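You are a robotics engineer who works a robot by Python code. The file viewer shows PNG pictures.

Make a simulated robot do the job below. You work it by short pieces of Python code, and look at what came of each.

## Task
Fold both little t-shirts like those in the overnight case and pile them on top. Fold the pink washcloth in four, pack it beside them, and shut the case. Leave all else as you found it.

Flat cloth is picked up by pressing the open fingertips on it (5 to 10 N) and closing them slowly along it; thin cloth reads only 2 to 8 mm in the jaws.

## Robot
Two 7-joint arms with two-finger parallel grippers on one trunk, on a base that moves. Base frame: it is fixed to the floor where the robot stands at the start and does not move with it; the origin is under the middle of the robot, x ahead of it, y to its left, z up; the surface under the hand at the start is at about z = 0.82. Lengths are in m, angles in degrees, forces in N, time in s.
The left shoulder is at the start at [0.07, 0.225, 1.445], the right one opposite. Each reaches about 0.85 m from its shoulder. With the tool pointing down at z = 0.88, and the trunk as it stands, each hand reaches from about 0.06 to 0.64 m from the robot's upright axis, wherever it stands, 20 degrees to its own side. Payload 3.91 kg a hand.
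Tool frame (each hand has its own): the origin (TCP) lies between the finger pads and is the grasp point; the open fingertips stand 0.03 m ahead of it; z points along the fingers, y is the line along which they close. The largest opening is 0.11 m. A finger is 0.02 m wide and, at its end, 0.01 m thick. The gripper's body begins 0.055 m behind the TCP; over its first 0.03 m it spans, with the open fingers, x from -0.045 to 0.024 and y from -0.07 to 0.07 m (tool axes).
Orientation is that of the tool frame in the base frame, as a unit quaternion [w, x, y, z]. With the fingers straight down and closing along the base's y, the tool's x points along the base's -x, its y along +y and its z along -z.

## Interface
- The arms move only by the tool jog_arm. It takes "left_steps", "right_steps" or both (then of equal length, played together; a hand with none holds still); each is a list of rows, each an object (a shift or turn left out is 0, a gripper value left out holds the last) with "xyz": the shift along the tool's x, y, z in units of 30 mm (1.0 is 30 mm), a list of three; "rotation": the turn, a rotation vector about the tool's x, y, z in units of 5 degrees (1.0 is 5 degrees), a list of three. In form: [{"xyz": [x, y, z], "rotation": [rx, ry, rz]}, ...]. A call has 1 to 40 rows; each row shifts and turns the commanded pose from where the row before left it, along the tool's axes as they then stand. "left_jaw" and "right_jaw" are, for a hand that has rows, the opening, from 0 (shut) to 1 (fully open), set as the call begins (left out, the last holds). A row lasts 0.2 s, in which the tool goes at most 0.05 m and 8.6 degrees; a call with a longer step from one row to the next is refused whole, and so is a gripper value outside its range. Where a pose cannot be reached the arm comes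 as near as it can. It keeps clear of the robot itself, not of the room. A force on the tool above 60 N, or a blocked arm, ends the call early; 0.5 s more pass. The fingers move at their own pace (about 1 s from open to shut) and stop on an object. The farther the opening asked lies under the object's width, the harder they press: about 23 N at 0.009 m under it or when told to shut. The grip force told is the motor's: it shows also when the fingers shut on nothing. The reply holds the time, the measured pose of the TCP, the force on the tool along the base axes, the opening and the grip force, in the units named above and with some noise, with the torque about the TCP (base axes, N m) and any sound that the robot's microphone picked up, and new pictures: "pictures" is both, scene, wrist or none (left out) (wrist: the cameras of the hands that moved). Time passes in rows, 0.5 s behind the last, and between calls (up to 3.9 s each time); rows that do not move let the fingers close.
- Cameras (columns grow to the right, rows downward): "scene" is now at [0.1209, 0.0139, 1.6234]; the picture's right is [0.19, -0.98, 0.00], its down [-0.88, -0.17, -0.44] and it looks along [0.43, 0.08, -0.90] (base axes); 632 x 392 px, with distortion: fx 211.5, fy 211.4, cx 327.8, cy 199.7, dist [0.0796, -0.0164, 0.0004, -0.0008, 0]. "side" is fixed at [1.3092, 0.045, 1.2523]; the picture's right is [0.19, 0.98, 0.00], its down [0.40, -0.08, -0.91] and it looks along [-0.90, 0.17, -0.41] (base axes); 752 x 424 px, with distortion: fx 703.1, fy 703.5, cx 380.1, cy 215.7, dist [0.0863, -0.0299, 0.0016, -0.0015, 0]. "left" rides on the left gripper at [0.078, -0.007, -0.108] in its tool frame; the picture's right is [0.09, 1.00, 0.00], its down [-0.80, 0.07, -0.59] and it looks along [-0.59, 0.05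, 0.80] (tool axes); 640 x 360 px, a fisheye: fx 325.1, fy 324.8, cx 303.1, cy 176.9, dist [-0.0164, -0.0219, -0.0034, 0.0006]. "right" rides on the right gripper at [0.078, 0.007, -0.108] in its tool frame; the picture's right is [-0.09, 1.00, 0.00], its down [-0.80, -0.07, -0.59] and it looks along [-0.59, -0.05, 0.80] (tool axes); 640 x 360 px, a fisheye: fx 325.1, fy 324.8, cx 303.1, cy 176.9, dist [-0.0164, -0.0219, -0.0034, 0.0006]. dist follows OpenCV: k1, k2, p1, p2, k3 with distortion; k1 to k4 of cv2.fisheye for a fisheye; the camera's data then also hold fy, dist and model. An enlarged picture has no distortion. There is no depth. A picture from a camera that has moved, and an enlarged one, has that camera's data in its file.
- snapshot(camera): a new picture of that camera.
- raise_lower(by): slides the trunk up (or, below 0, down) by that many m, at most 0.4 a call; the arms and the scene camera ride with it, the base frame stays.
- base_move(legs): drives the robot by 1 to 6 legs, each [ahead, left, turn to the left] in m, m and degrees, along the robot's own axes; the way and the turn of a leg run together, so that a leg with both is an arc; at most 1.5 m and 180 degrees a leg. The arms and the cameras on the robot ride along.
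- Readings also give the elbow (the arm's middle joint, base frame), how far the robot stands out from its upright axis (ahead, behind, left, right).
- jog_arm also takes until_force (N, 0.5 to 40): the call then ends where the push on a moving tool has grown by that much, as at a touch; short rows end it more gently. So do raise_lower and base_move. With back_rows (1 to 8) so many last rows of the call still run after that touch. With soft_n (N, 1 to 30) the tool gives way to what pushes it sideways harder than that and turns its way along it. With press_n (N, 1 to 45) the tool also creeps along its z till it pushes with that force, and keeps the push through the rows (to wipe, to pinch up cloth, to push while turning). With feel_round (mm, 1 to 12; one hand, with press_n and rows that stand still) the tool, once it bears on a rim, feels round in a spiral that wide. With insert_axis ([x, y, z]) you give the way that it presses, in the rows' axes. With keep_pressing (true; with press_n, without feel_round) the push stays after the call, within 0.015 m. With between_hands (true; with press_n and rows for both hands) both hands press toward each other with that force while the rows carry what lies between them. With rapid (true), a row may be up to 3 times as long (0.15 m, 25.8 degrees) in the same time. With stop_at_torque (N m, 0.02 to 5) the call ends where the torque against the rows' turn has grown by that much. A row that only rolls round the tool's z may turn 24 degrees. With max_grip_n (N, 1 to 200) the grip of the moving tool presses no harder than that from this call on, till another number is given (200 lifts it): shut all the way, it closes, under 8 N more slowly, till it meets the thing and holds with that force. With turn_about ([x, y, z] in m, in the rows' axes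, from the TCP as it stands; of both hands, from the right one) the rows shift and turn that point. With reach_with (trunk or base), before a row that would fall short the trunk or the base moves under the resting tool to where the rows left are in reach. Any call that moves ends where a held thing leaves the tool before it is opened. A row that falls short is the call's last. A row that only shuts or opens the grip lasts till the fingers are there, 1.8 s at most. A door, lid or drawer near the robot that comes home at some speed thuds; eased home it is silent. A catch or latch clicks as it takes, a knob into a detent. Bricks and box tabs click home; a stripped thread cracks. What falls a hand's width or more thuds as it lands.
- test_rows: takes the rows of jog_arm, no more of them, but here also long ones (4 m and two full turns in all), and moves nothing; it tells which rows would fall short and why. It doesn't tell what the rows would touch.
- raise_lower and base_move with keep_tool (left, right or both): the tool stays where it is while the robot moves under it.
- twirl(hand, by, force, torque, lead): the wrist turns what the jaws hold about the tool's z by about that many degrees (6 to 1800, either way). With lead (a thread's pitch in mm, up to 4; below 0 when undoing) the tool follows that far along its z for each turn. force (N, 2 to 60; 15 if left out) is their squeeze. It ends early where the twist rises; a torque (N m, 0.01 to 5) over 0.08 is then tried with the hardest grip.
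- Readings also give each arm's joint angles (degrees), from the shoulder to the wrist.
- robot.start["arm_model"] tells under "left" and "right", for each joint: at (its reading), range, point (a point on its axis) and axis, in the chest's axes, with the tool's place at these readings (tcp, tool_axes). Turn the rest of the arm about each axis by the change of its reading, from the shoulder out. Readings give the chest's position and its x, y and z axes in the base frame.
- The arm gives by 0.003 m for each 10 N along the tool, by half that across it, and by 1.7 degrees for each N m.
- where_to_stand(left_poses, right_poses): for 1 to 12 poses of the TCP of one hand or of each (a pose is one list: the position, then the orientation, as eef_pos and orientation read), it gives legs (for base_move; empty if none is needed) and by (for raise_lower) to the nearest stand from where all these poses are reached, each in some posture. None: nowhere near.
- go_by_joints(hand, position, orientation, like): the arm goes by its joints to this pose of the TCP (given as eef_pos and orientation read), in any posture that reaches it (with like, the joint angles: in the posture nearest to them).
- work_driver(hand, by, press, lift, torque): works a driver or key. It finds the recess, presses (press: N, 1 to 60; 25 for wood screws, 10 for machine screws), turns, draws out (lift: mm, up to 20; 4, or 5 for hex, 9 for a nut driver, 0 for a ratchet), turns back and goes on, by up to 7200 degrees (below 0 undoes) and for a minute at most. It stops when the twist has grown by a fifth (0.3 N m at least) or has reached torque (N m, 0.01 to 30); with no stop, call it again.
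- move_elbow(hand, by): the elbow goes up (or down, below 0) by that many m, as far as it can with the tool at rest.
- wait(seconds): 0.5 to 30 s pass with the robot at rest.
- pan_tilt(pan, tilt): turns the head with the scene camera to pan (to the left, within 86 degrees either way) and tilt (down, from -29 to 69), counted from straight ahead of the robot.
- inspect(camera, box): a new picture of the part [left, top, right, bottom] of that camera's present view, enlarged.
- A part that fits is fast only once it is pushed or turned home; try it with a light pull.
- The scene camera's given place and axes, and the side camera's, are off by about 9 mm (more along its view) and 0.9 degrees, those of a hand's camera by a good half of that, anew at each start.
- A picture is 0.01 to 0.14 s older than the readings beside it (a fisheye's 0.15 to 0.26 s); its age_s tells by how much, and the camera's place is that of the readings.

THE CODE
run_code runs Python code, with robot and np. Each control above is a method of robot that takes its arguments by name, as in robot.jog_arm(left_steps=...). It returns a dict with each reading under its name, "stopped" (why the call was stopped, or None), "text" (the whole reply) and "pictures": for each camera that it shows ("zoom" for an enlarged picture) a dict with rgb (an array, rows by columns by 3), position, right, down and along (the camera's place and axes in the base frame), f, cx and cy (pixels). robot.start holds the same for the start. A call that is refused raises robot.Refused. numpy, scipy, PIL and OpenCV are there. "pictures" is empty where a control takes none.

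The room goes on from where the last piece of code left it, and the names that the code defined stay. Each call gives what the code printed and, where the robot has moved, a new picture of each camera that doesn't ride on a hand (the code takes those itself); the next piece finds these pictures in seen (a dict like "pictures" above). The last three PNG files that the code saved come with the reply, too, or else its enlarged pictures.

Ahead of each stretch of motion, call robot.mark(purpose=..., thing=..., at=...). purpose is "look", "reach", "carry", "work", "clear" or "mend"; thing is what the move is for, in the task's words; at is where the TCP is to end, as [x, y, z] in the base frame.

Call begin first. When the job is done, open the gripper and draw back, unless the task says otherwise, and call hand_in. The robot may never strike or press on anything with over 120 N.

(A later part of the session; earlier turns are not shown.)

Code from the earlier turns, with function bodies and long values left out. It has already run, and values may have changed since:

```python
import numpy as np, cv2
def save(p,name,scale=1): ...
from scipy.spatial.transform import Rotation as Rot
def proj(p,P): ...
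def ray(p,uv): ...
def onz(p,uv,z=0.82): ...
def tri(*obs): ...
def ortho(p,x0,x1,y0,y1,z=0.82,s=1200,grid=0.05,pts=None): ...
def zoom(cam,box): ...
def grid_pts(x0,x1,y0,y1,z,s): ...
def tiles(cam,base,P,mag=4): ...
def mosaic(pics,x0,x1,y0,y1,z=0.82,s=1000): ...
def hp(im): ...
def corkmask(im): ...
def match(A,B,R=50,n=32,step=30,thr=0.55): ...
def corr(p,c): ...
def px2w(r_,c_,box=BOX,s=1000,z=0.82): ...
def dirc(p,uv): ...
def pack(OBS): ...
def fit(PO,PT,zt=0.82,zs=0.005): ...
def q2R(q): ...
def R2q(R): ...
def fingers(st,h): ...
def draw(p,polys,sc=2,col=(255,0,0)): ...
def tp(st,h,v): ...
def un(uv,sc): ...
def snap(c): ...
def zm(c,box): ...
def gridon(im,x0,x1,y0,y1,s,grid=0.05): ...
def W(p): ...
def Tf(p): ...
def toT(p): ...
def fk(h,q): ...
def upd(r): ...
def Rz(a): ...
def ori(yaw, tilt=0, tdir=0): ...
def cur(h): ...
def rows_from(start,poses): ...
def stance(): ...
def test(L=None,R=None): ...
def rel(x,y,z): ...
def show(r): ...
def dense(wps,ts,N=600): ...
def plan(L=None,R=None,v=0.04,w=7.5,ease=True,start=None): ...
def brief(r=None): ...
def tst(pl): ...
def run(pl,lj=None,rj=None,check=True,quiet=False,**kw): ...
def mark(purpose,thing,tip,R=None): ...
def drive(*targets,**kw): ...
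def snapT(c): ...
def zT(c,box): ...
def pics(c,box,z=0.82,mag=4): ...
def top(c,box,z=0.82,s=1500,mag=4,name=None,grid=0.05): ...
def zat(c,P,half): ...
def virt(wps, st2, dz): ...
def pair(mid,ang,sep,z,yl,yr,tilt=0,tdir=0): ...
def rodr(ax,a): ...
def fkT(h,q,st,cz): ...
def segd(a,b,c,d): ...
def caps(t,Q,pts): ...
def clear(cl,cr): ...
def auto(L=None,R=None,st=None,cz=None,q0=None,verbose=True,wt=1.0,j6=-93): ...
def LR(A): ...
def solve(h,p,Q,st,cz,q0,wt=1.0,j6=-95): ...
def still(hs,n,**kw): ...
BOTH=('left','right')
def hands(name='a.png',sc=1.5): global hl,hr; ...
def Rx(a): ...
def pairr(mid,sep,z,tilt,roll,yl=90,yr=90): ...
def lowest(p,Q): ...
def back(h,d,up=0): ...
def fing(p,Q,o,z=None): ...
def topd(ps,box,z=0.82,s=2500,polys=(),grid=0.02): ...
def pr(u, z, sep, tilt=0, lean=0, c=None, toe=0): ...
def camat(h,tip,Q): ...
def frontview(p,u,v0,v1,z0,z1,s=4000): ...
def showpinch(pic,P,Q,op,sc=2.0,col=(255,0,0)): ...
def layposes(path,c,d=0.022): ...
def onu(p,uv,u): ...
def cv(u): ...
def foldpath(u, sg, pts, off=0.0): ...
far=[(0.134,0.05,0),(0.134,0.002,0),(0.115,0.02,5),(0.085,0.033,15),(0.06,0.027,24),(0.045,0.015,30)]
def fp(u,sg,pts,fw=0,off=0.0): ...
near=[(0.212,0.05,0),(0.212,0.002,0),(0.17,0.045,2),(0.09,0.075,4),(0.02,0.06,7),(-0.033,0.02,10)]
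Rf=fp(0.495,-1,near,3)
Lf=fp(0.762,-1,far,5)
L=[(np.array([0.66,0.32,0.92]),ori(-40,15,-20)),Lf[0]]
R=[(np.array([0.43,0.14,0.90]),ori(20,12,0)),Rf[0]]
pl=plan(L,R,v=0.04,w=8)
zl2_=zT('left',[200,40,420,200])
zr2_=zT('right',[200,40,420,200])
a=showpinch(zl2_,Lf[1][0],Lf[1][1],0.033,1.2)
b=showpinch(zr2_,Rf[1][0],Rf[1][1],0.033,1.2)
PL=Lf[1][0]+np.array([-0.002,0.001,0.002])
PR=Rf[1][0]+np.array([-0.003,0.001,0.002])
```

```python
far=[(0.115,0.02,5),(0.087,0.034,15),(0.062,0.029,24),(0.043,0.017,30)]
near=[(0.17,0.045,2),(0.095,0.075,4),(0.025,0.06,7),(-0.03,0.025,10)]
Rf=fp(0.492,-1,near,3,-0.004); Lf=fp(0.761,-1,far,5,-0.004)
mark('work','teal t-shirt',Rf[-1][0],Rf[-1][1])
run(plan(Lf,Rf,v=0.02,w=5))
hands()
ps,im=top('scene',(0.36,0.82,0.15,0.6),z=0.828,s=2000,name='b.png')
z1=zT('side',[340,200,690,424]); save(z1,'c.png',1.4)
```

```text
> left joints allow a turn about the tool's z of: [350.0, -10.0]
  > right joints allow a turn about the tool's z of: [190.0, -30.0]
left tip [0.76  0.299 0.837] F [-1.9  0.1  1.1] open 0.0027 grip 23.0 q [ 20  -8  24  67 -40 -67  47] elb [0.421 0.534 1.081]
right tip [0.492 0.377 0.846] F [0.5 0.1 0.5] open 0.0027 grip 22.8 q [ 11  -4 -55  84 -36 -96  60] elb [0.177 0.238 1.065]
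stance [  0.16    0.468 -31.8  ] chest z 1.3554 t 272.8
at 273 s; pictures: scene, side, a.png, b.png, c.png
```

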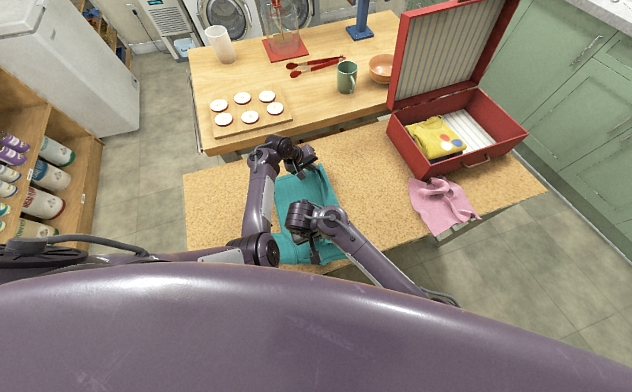

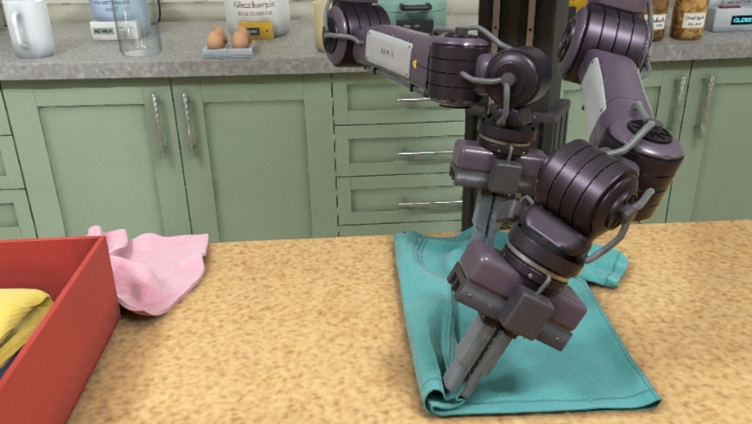

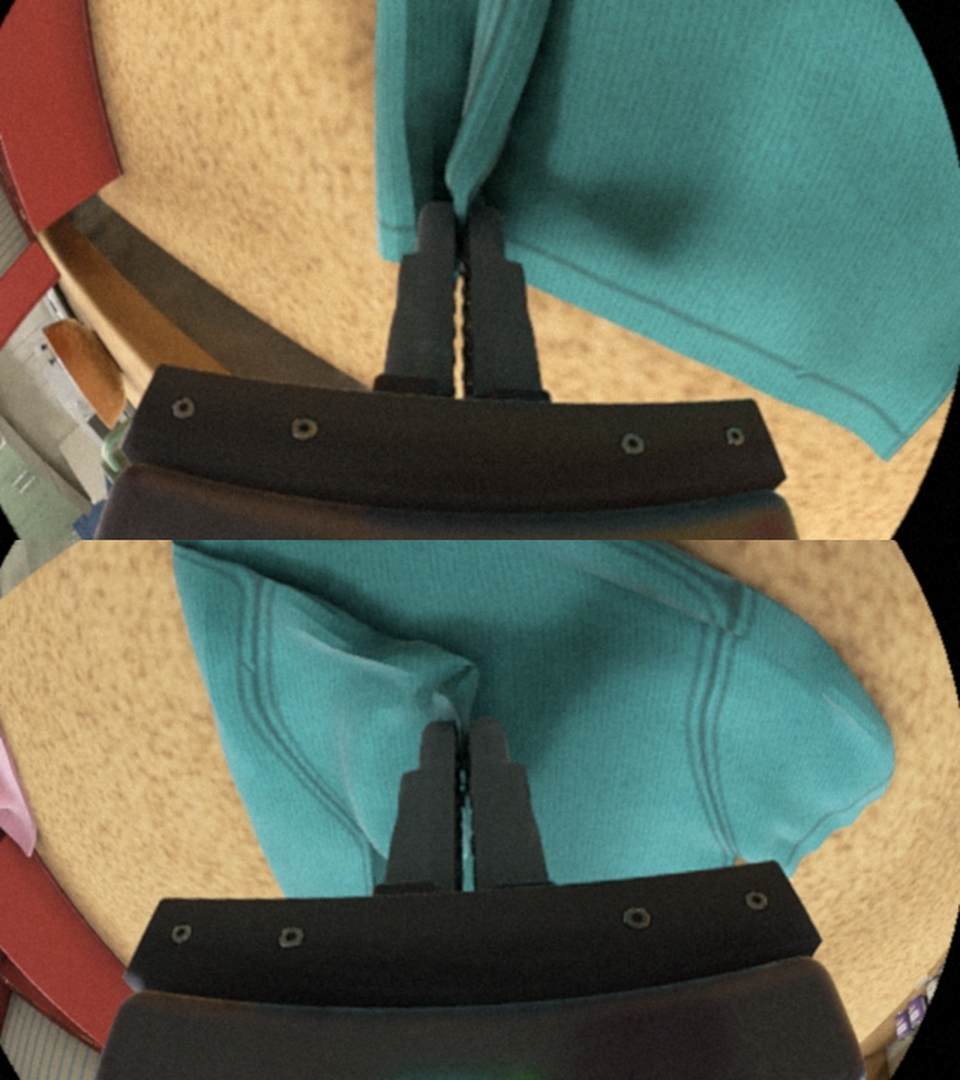

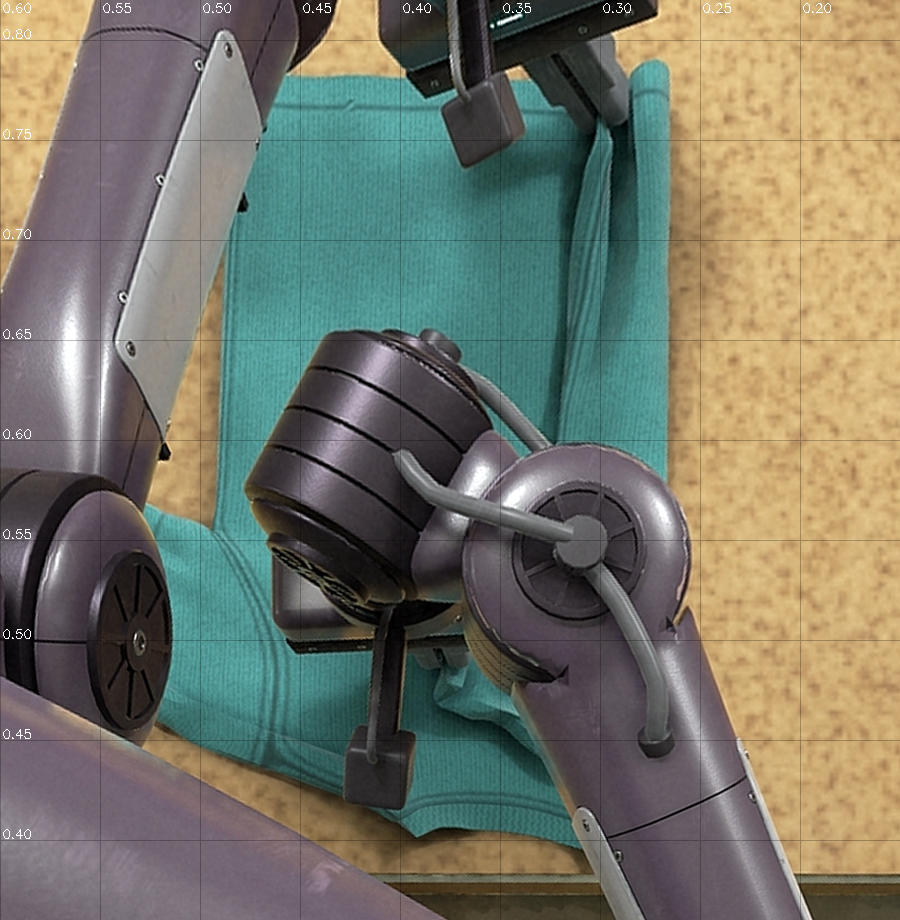

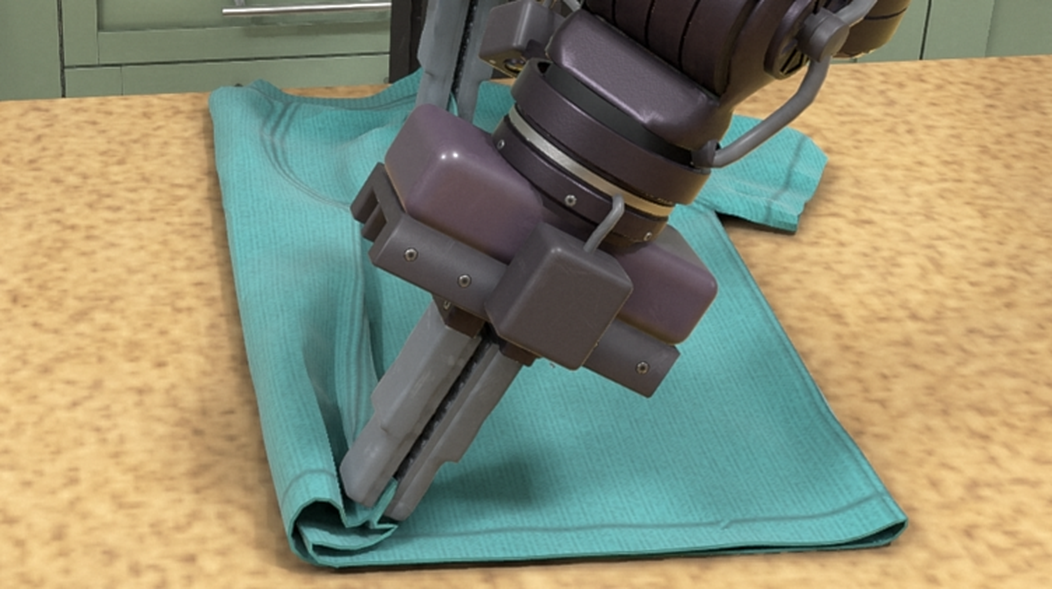

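```python
Rf=fp(0.492,-1,[(-0.036,0.018,10)],3,-0.004); Lf=fp(0.761,-1,[(0.033,0.014,33)],5,-0.004)
run(plan(Lf,Rf,v=0.01,w=5),quiet=True)
mark('clear','teal t-shirt',np.array([0.5,0.36,0.92]),ori(0))
still(BOTH,2,left_jaw=0.3,right_jaw=0.3)
L=[back('left',0.035,0),(np.array([0.70,0.42,0.93]),ori(0,20,-20))]
R=[back('right',0.03,0),(np.array([0.51,0.25,0.94]),ori(0,15,0))]
pl=plan(L,R,v=0.03,w=7); print(tst(pl))
run(pl)
ps,im=top('scene',(0.36,0.82,0.15,0.6),z=0.828,s=2000,name='b.png')
z1=zT('side',[340,200,690,424]); save(z1,'c.png',1.4)
```

```text
> left joints allow a turn about the tool's z of: [340.0, -10.0]
  > right joints allow a turn about the tool's z of: [180.0, -30.0]
left tip [0.761 0.309 0.837] F [-1.6 -0.1  1.4] open 0.0323 grip 0.1 q [ 20  -8  30  67 -44 -66  46] elb [0.419 0.532 1.081]
right tip [0.492 0.382 0.84 ] F [-0.1  0.5  2.1] open 0.0327 grip 0.0 q [ 12  -4 -57  83 -36 -95  61] elb [0.181 0.237 1.066]
stance [  0.16    0.468 -31.8  ] chest z 1.3554 t 275.4
every row is in reach
  > left joints allow a turn about the tool's z of: [270.0, -200.0]
  > right joints allow a turn about the tool's z of: [220.0, -10.0]
left tip [0.699 0.42  0.93 ] F [-1.  -0.2  0.8] open 0.0327 grip 0.2 q [ -3   4   6 111 -42 -87  69] elb [0.353 0.64  1.055]
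right tip [0.511 0.25  0.941] F [-0.9  1.8  0.7] open 0.0327 grip 0.0 q [ -3  -7 -20 110 -47 -96  34] elb [0.125 0.276 1.057]
stance [  0.16    0.468 -31.8  ] chest z 1.3546 t 277.8
at 278 s; pictures: scene, side, b.png, c.png
```

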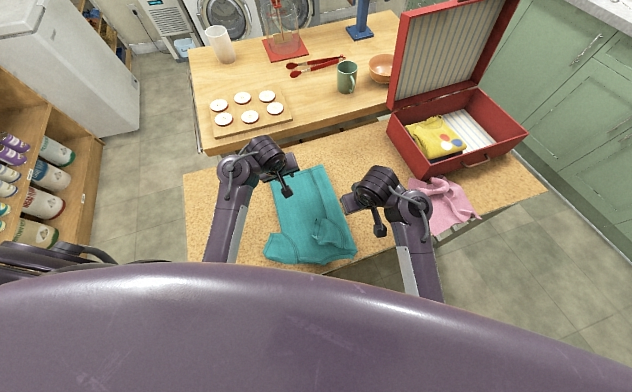

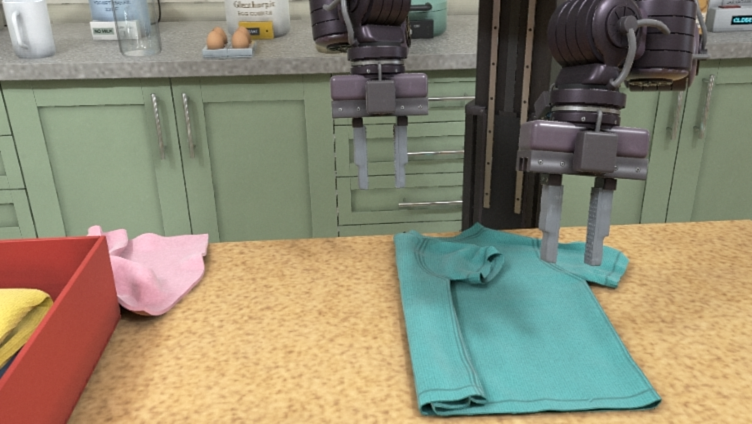

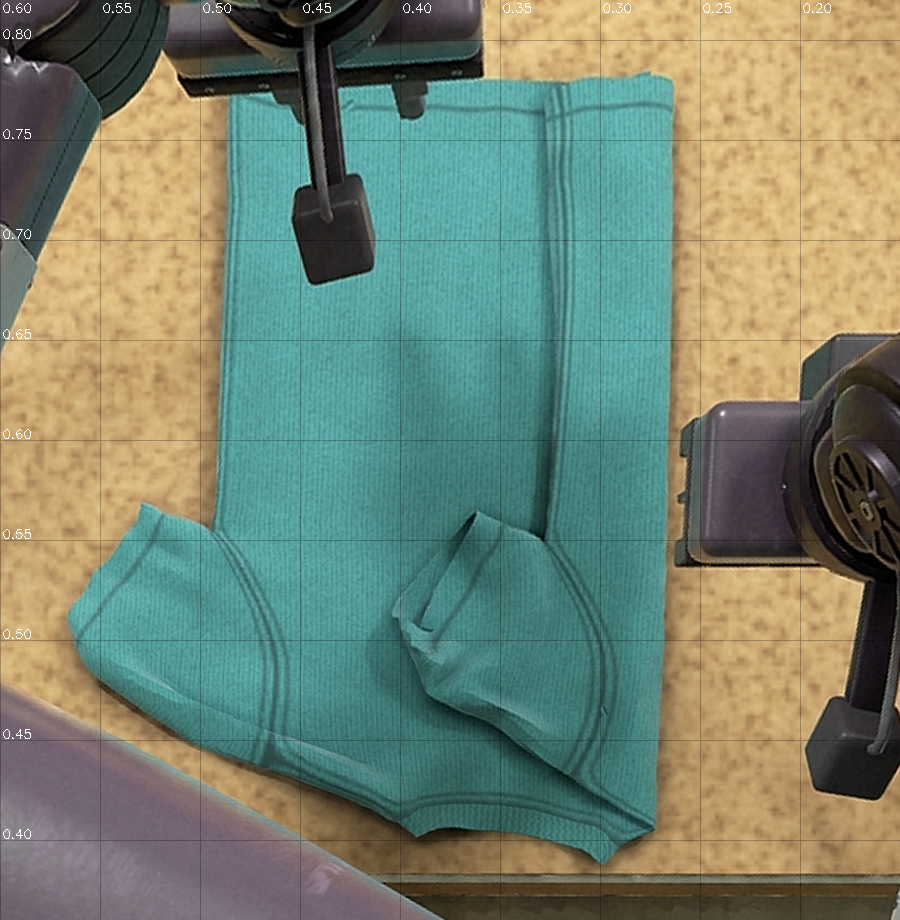

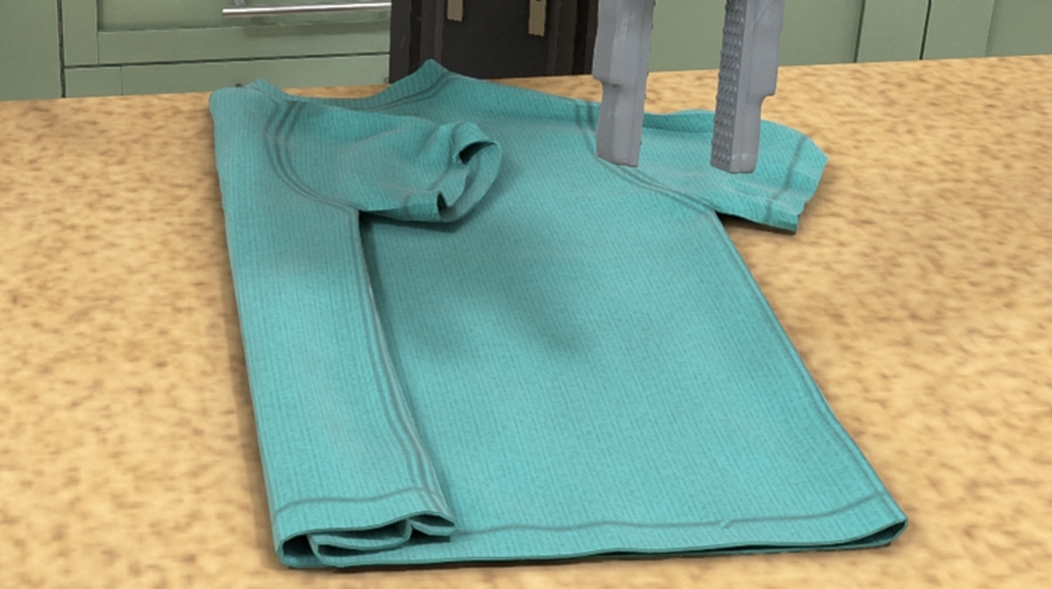

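```python
far=[(0.132,0.05,0),(0.132,0.002,0),(0.115,0.02,5),(0.088,0.033,15),(0.062,0.028,24),(0.042,0.015,32)]
near=[(0.205,0.05,0),(0.205,0.002,0),(0.17,0.045,2),(0.095,0.075,4),(0.025,0.065,7),(-0.03,0.032,10)]
Lf=fp(0.499,1,near,3,-0.004); Rf=fp(0.765,1,far,5,-0.004)
st2=(0.16,0.224,32)
pre=([(np.array([0.46,0.60,0.91]),ori(20,10,20))],[(np.array([0.66,0.45,0.92]),ori(25,12,20))])
print(tst(plan(virt(pre[0]+Lf,st2,0),virt(pre[1]+Rf,st2,0))))
mark('reach','teal t-shirt',Lf[0][0],Lf[0][1])
drive(st2)
pl=plan(pre[0]+[Lf[0]],pre[1]+[Rf[0]],v=0.04,w=8); print(tst(pl))
run(pl,lj=0.3,rj=0.3)
zl2_=zT('left',[200,40,420,200]); zr2_=zT('right',[200,40,420,200])
a=showpinch(zl2_,Lf[1][0],Lf[1][1],0.033,1.2); b=showpinch(zr2_,Rf[1][0],Rf[1][1],0.033,1.2)
save(np.hstack([a,b]),'a.png',1)
```

```text
left hand would fall short: row 14, 15, 16, 17 (row 14: the arm would meet the robot's body; short by 0.03 m and 1.0 degrees; the last pose is in reach with the trunk moved by -0.35 m; with reach_with the robot looks for a place from which the rows are in reach)
left tip [0.438 0.692 0.93 ] F [-1.8 -0.7  1. ] open 0.0327 grip 0.1 q [ -3   4   6 111 -42 -87  69] elb [0.09  0.474 1.055]
right tip [0.509 0.449 0.941] F [-0.5  0.7  1.7] open 0.0327 grip 0.0 q [ -3  -7 -20 110 -47 -96  34] elb [0.32  0.111 1.057]
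stance [ 0.163  0.227 32.5  ] chest z 1.3546 t 281.1
left hand would fall short: row 7, 8, 9, 10 (row 7: the arm would meet the robot's body; short by 0.007 m and 3.0 degrees; another posture of the arm reaches the last pose; with reach_with the robot looks for a place from which the rows are in reach)
NOT RUN: left hand would fall short: row 7, 8, 9, 10 (row 7: the arm would meet the robot's body; short by 0.007 m and 3.0 degrees; another posture of the arm reaches the last pose; with reach_with the robot looks for a place from which the rows are in reach)
Traceback (most recent call last):
  File "code116", line 10, in <module>
    run(pl,lj=0.3,rj=0.3)
    ~~~^^^^^^^^^^^^^^^^^^
  File "code13", line 44, in run
    if 'every row is in reach' not in t: print('NOT RUN:',t); raise RuntimeError('unreachable')
                                                              ^^^^^^^^^^^^^^^^^^^^^^^^^^^^^^^^^
RuntimeError: unreachable
at 281 s; pictures: scene, side
```

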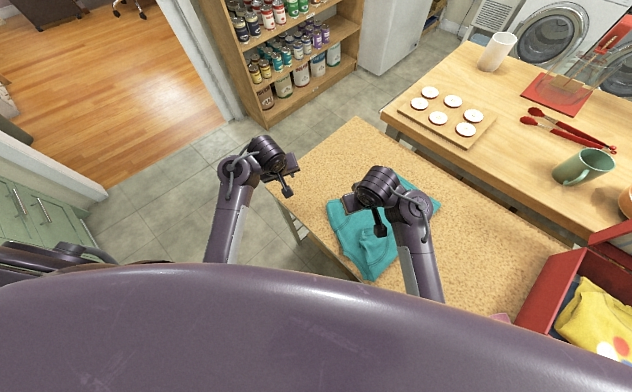

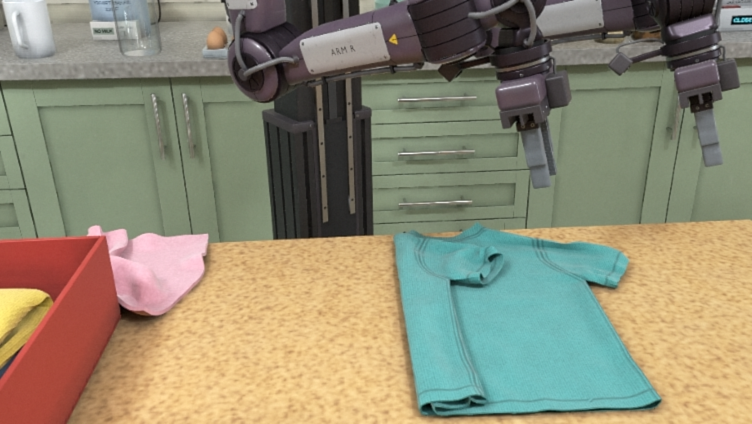

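```python
def tl(Q,t,hd): 
    ax=np.array([np.sin(np.radians(hd)),-np.cos(np.radians(hd)),0]); return Rot.from_rotvec(ax*np.radians(t)).as_matrix()@Q
for tp,tq in((12,4),(15,6),(18,8)):
    L=[(np.array([0.47,0.61,0.905]),tl(ori(25),tp+6,40)),(Lf[0][0],tl(ori(0),tp,35)),(Lf[1][0],tl(ori(0),tq,20))]+Lf[2:]
    R=pre[1]+Rf
    print(tp,tq,tst(plan(L,R)))
```

```text
12 4 every row is in reach
15 6 every row is in reach
18 8 every row is in reach
at 281 s; pictures: scene, side
```

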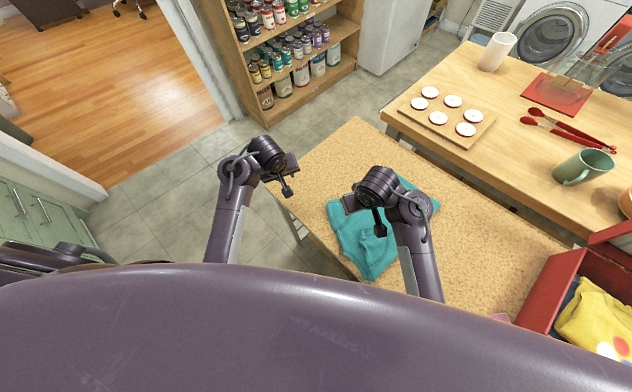

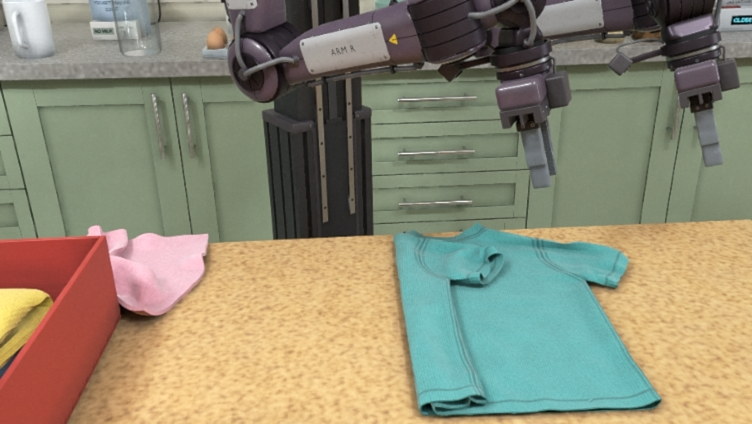

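```python
L=[(np.array([0.47,0.61,0.905]),tl(ori(25),18,40)),(Lf[0][0],tl(ori(0),12,35))]; R=pre[1]+[Rf[0]]
run(plan(L,R,v=0.04,w=8),lj=0.3,rj=0.3)
QL=tl(ori(0),4,10)
zl2_=zT('left',[200,40,420,200]); zr2_=zT('right',[200,40,420,200])
a=showpinch(zl2_,Lf[1][0],QL,0.033,1.2); b=showpinch(zr2_,Rf[1][0],Rf[1][1],0.033,1.2)
save(np.hstack([a,b]),'a.png',1)
```

```text
> left joints allow a turn about the tool's z of: [240.0, -250.0]
  > right joints allow a turn about the tool's z of: [140.0, -290.0]
left tip [0.5   0.552 0.872] F [-0.7  0.3  0.3] open 0.0327 grip 0.1 q [  6   4 -16  96 -59 -88  43] elb [0.132 0.495 1.059]
right tip [0.766 0.474 0.872] F [-0.6 -0.9  1.1] open 0.0327 grip 0.0 q [ 40  -4 -13  46 -13 -82  59] elb [0.503 0.209 1.14 ]
stance [ 0.163  0.227 32.5  ] chest z 1.3546 t 284.2
at 284 s; pictures: scene, side, a.png
```

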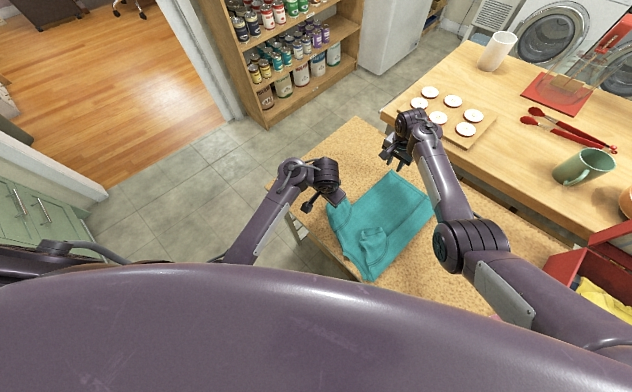

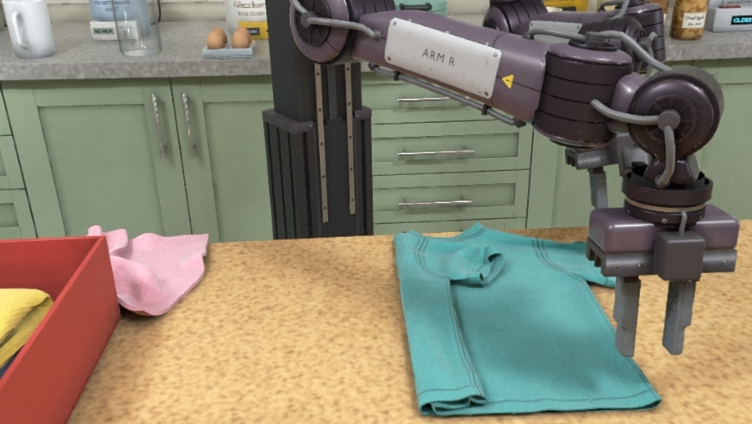

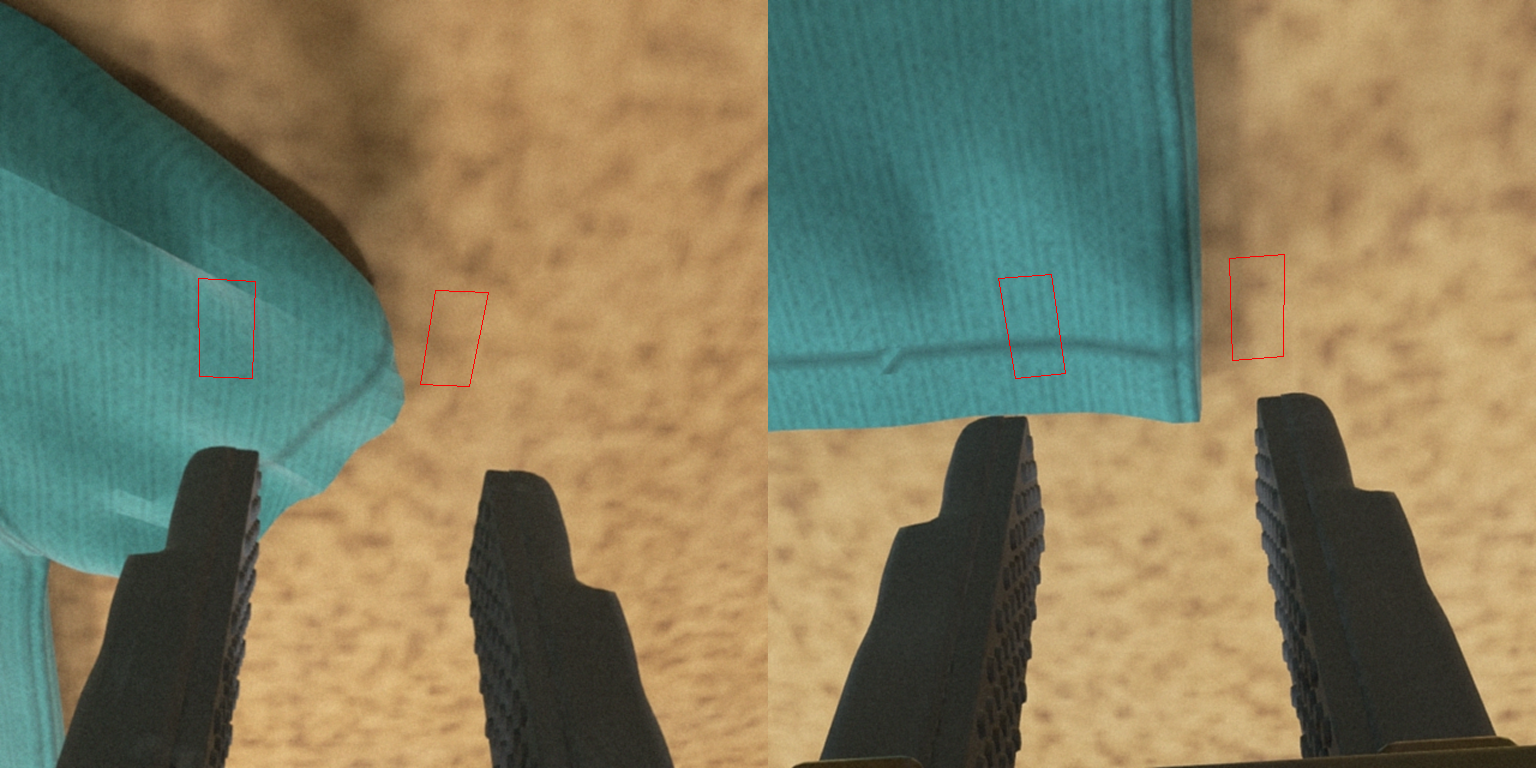

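```python
PL=Lf[1][0]+np.array([0.003,0.0,0.002]); PR=Rf[1][0]+np.array([0.001,-0.001,0.002])
mark('work','teal t-shirt',PL,QL)
run(plan([(PL,QL)],[(PR,Rf[1][1])],v=0.02),quiet=True)
still(BOTH,5,press_n=7)
still(BOTH,7,press_n=7,left_jaw=0,right_jaw=0,max_grip_n=25)
hands()
ps,im=top('scene',(0.36,0.82,0.2,0.6),z=0.828,s=2000,name='b.png')
```

```text
> left joints allow a turn about the tool's z of: [310.0, -230.0]
  > right joints allow a turn about the tool's z of: [160.0, -260.0]
left tip [0.503 0.552 0.822] F [-1.8  0.3  5. ] open 0.0327 grip 0.2 q [ 11   3 -14  81 -60 -83  42] elb [0.158 0.503 1.065]
right tip [0.765 0.473 0.822] F [-1.7 -0.3  6.8] open 0.0327 grip 0.2 q [ 44  -5 -15  32 -10 -72  57] elb [0.511 0.22  1.154]
stance [ 0.163  0.227 32.5  ] chest z 1.355 t 287.6
  > left joints allow a turn about the tool's z of: [310.0, -230.0]
  > right joints allow a turn about the tool's z of: [160.0, -260.0]
left tip [0.503 0.551 0.822] F [-1.7 -1.4  7.1] open 0.0027 grip 23.3 q [ 11   3 -14  80 -60 -83  42] elb [0.16  0.502 1.065]
right tip [0.766 0.473 0.822] F [-1.7 -1.1  6.4] open 0.0023 grip 22.5 q [ 44  -5 -15  31 -10 -72  57] elb [0.512 0.221 1.155]
stance [ 0.163  0.227 32.5  ] chest z 1.3549 t 289.9
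at 290 s; pictures: scene, side, a.png, b.png
```

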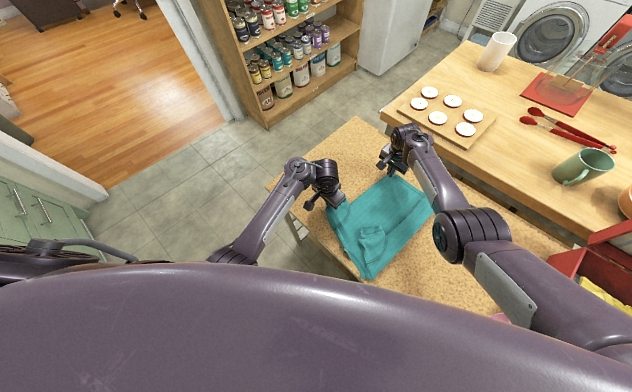

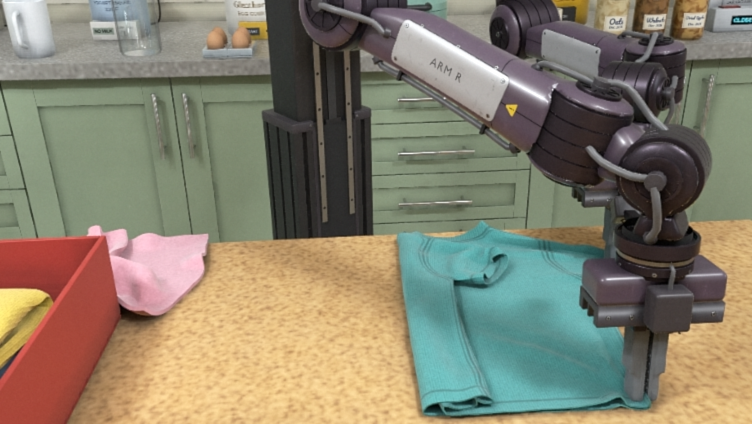

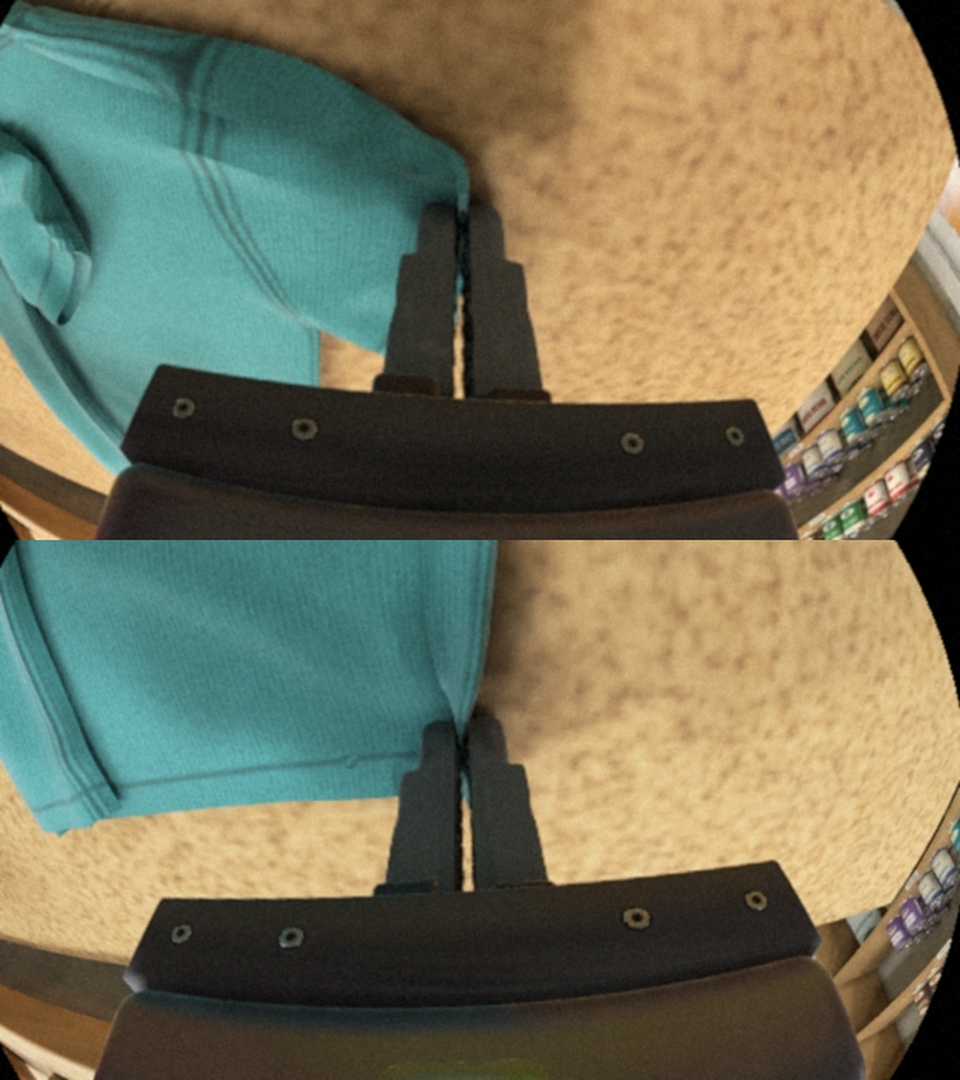

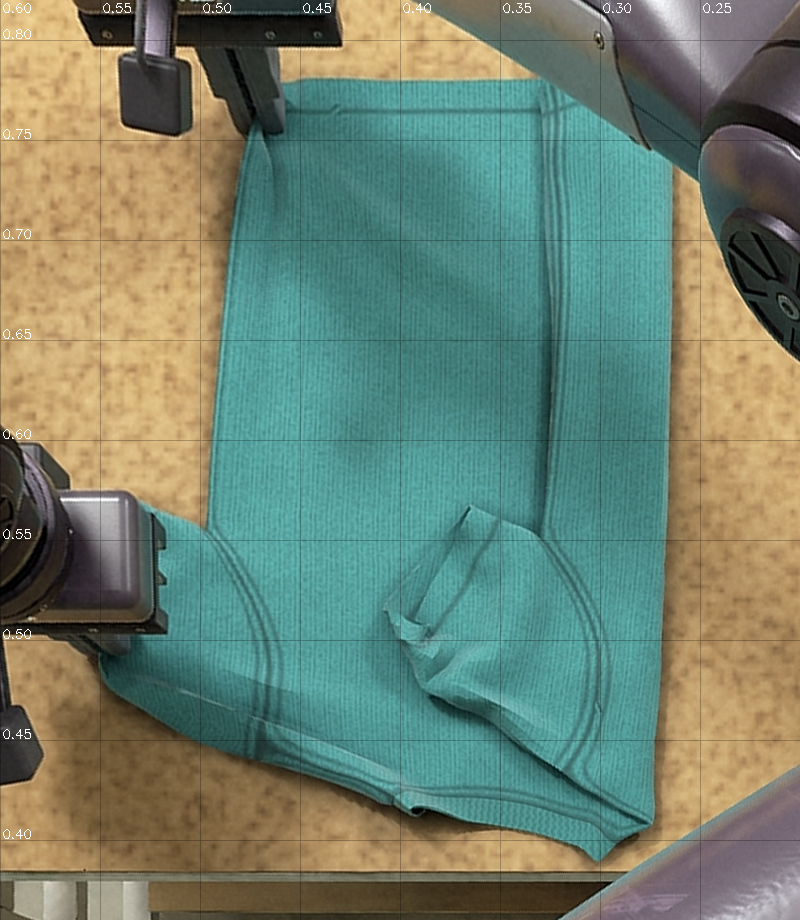

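```python
far=[(0.113,0.02,5),(0.086,0.033,15),(0.06,0.028,24),(0.036,0.015,32)]
near=[(0.168,0.045,2),(0.095,0.072,4),(0.025,0.06,7),(-0.031,0.026,10)]
Lf=fp(0.503,1,near,4,0.0); Rf=fp(0.766,1,far,5,0.0)
mark('work','teal t-shirt',Lf[-1][0],Lf[-1][1])
pl=plan(Lf,Rf,v=0.02,w=5); print(tst(pl))
run(pl)
hands()
ps,im=top('scene',(0.36,0.82,0.2,0.6),z=0.83,s=2000,name='b.png')
z1=zT('side',[340,200,690,424]); save(z1,'c.png',1.4)
```

```text
every row is in reach
  > left joints allow a turn about the tool's z of: [10.0, -180.0]
  > right joints allow a turn about the tool's z of: [10.0, -340.0]
left tip [0.502 0.32  0.846] F [-1.9  0.3  0.4] open 0.0027 grip 23.2 q [ 13  -6 -55  82 -44 -95  66] elb [0.187 0.456 1.067]
right tip [0.767 0.382 0.835] F [-2.9  0.6  1.7] open 0.0023 grip 22.8 q [ 20  -8  31  67 -43 -68  45] elb [0.423 0.164 1.08 ]
stance [ 0.163  0.227 32.5  ] chest z 1.3544 t 294.0
at 294 s; pictures: scene, side, a.png, b.png, c.png
```

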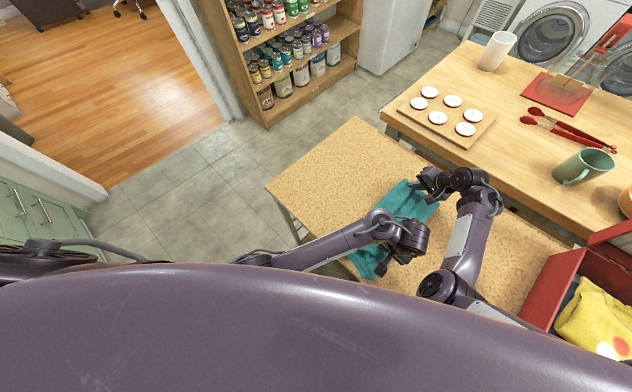

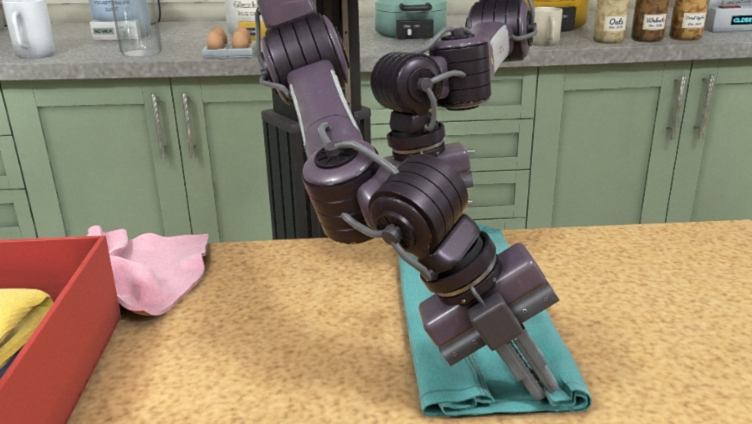

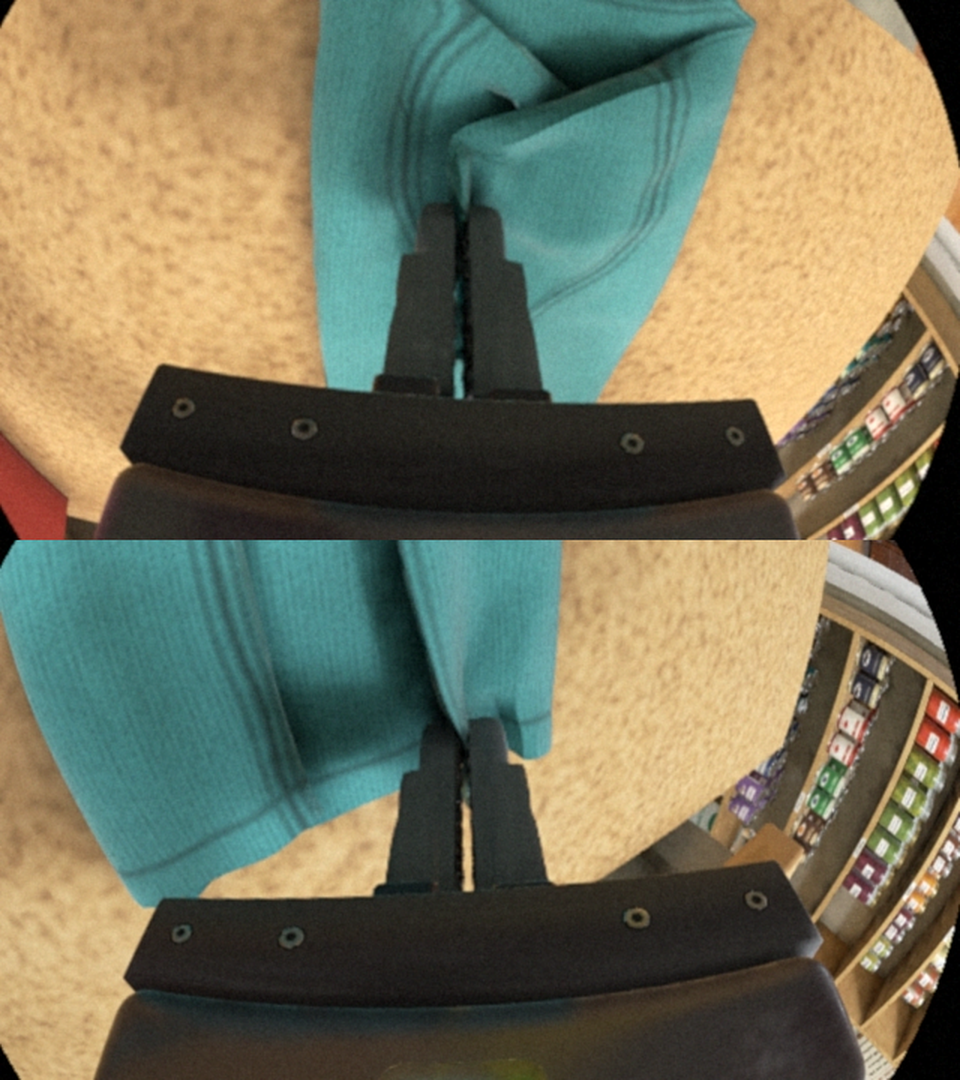

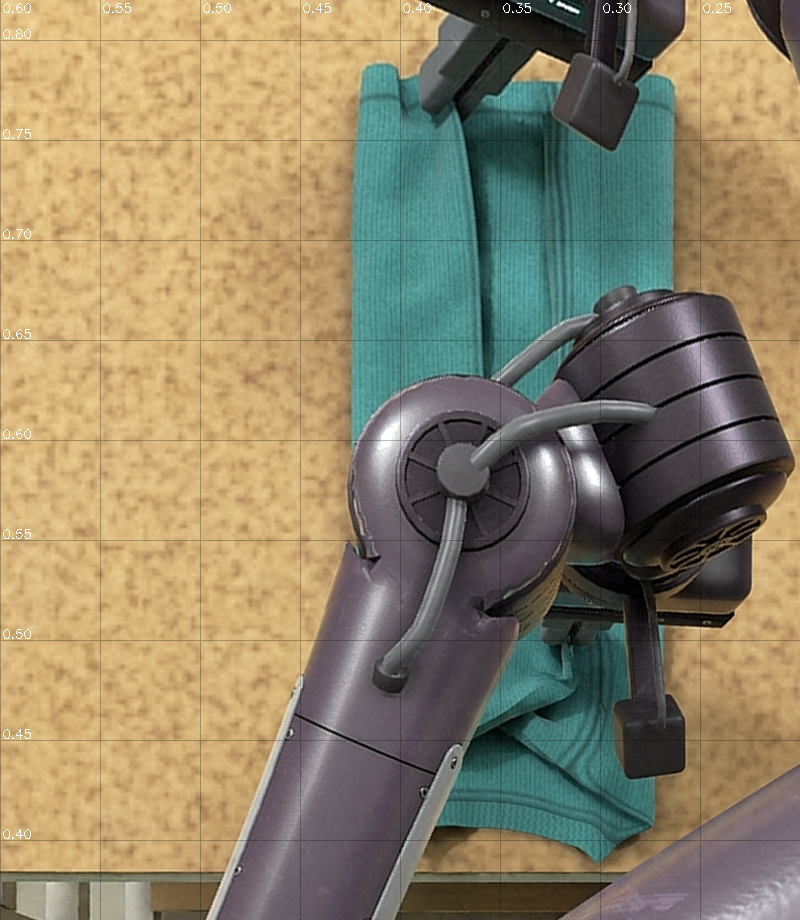

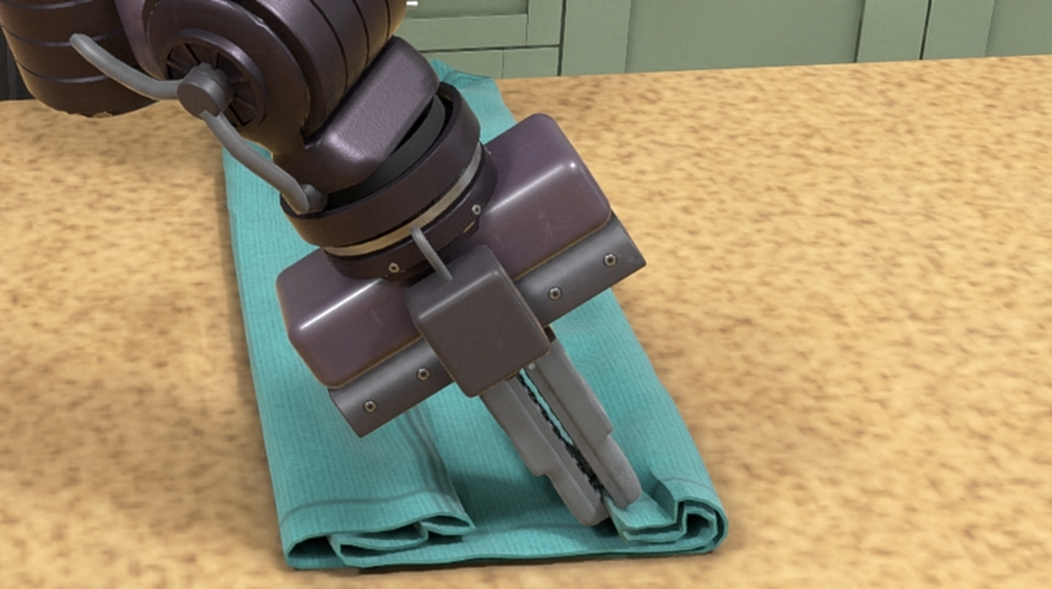

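```python
mark('clear','teal t-shirt',np.array([0.42,0.42,0.93]),ori(0))
still(BOTH,2,left_jaw=0.3,right_jaw=0.3)
st2=(0.14,0.347,0)
Lp=virt([(np.array([0.45,0.43,0.925]),ori(-75,12,-20))],st2,0); Rp=virt([(np.array([0.68,0.22,0.95]),ori(55,15,20))],st2,0)
L=[back('left',0.035,0)]+Lp; R=[back('right',0.04,0)]+Rp
pl=plan(L,R,v=0.035,w=8); print(tst(pl)); _=auto(L,R)
```

```text
> left joints allow a turn about the tool's z of: [10.0, -180.0]
  > right joints allow a turn about the tool's z of: [10.0, -340.0]
left tip [0.501 0.32  0.846] F [-1.6  0.3  0.1] open 0.0327 grip 0.0 q [ 13  -6 -55  82 -44 -95  65] elb [0.188 0.456 1.068]
right tip [0.767 0.383 0.837] F [-2.1  1.8  4.1] open 0.0331 grip 0.1 q [ 20  -8  31  67 -43 -68  45] elb [0.424 0.166 1.08 ]
stance [ 0.163  0.227 32.5  ] chest z 1.3544 t 295.4
left hand would fall short: row 8, 9, 10, 11, 12, 13, 14 (row 8: the arm would meet the robot's body; short by 0.006 m and 1.0 degrees; another posture of the arm reaches the last pose; with reach_with the robot looks for a place from which the rows are in reach)
0  l e0.000 dev 10 q[ 13   5 -68  97  -3 -91  38] elbz 1.06 r e0.000 dev  3 q[ 23  36 -26  75 -55 -23 111] elbz 1.13 clr 0.118
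1  l e0.000 dev  1 q[-21  19 -32 130   0 -91 -37] elbz 1.08 r e0.000 dev  1 q[  88   35 -111   93  -55  -12   91] elbz 1.34 clr 0.187
at 295 s; pictures: scene, side
```

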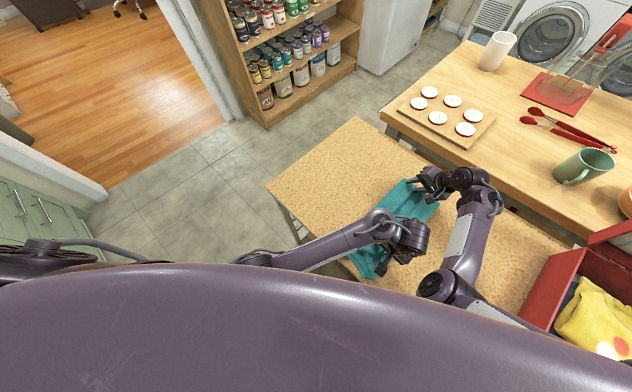

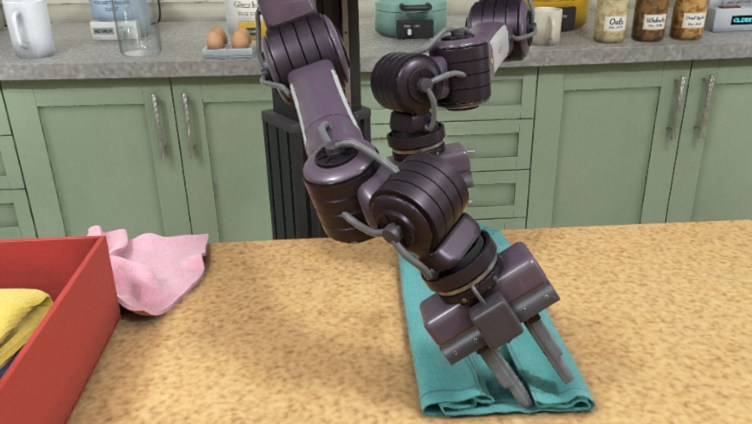

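```python
Lp=virt([(np.array([0.46,0.42,0.915]),ori(-70,24,-25))],st2,0); Rp=virt([(np.array([0.68,0.22,0.94]),ori(50,22,20))],st2,0)
p,Q=back('left',0.035,0)
L=[(p,tl(Q,6,0))]+Lp; R=[back('right',0.04,0)]+Rp
pl=plan(L,R,v=0.035,w=8); t=tst(pl); print(t)
run(pl)
mark('reach','teal t-shirt',np.array([0.41,0.35,0.83]),ori(-90))
drive(st2)
r=upd(robot.raise_lower(by=0.035))
ps,im=top('scene',(0.36,0.82,0.15,0.55),z=0.83,s=2000,name='b.png')
z1=zT('side',[340,200,690,424]); save(z1,'c.png',1.4)
hands()
```

```text
every row is in reach
  > left joints allow a turn about the tool's z of: [290.0, -260.0]
  > right joints allow a turn about the tool's z of: [240.0, -250.0]
left tip [0.393 0.462 0.915] F [-0.9  0.1  0.1] open 0.0327 grip 0.0 q [ 13  46 -56 130 -53 -66  52] elb [0.039 0.657 1.142]
right tip [0.686 0.41  0.939] F [-1.3  0.5  0.3] open 0.0334 grip 0.1 q [ 13   0   0  95 -68 -82  19] elb [0.415 0.121 1.067]
stance [ 0.163  0.227 32.5  ] chest z 1.3543 t 298.6
left tip [0.46  0.421 0.915] F [-1.7 -0.1  2.1] open 0.0327 grip 0.0 q [ 13  46 -56 130 -53 -66  52] elb [0.265 0.775 1.142]
right tip [0.68  0.221 0.939] F [-1.2  1.6  1.7] open 0.0334 grip 0.1 q [ 13   0   0  95 -68 -83  19] elb [0.297 0.122 1.067]
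stance [0.135 0.346 0.3  ] chest z 1.3543 t 300.7
at 302 s; pictures: scene, side, b.png, c.png, a.png
```

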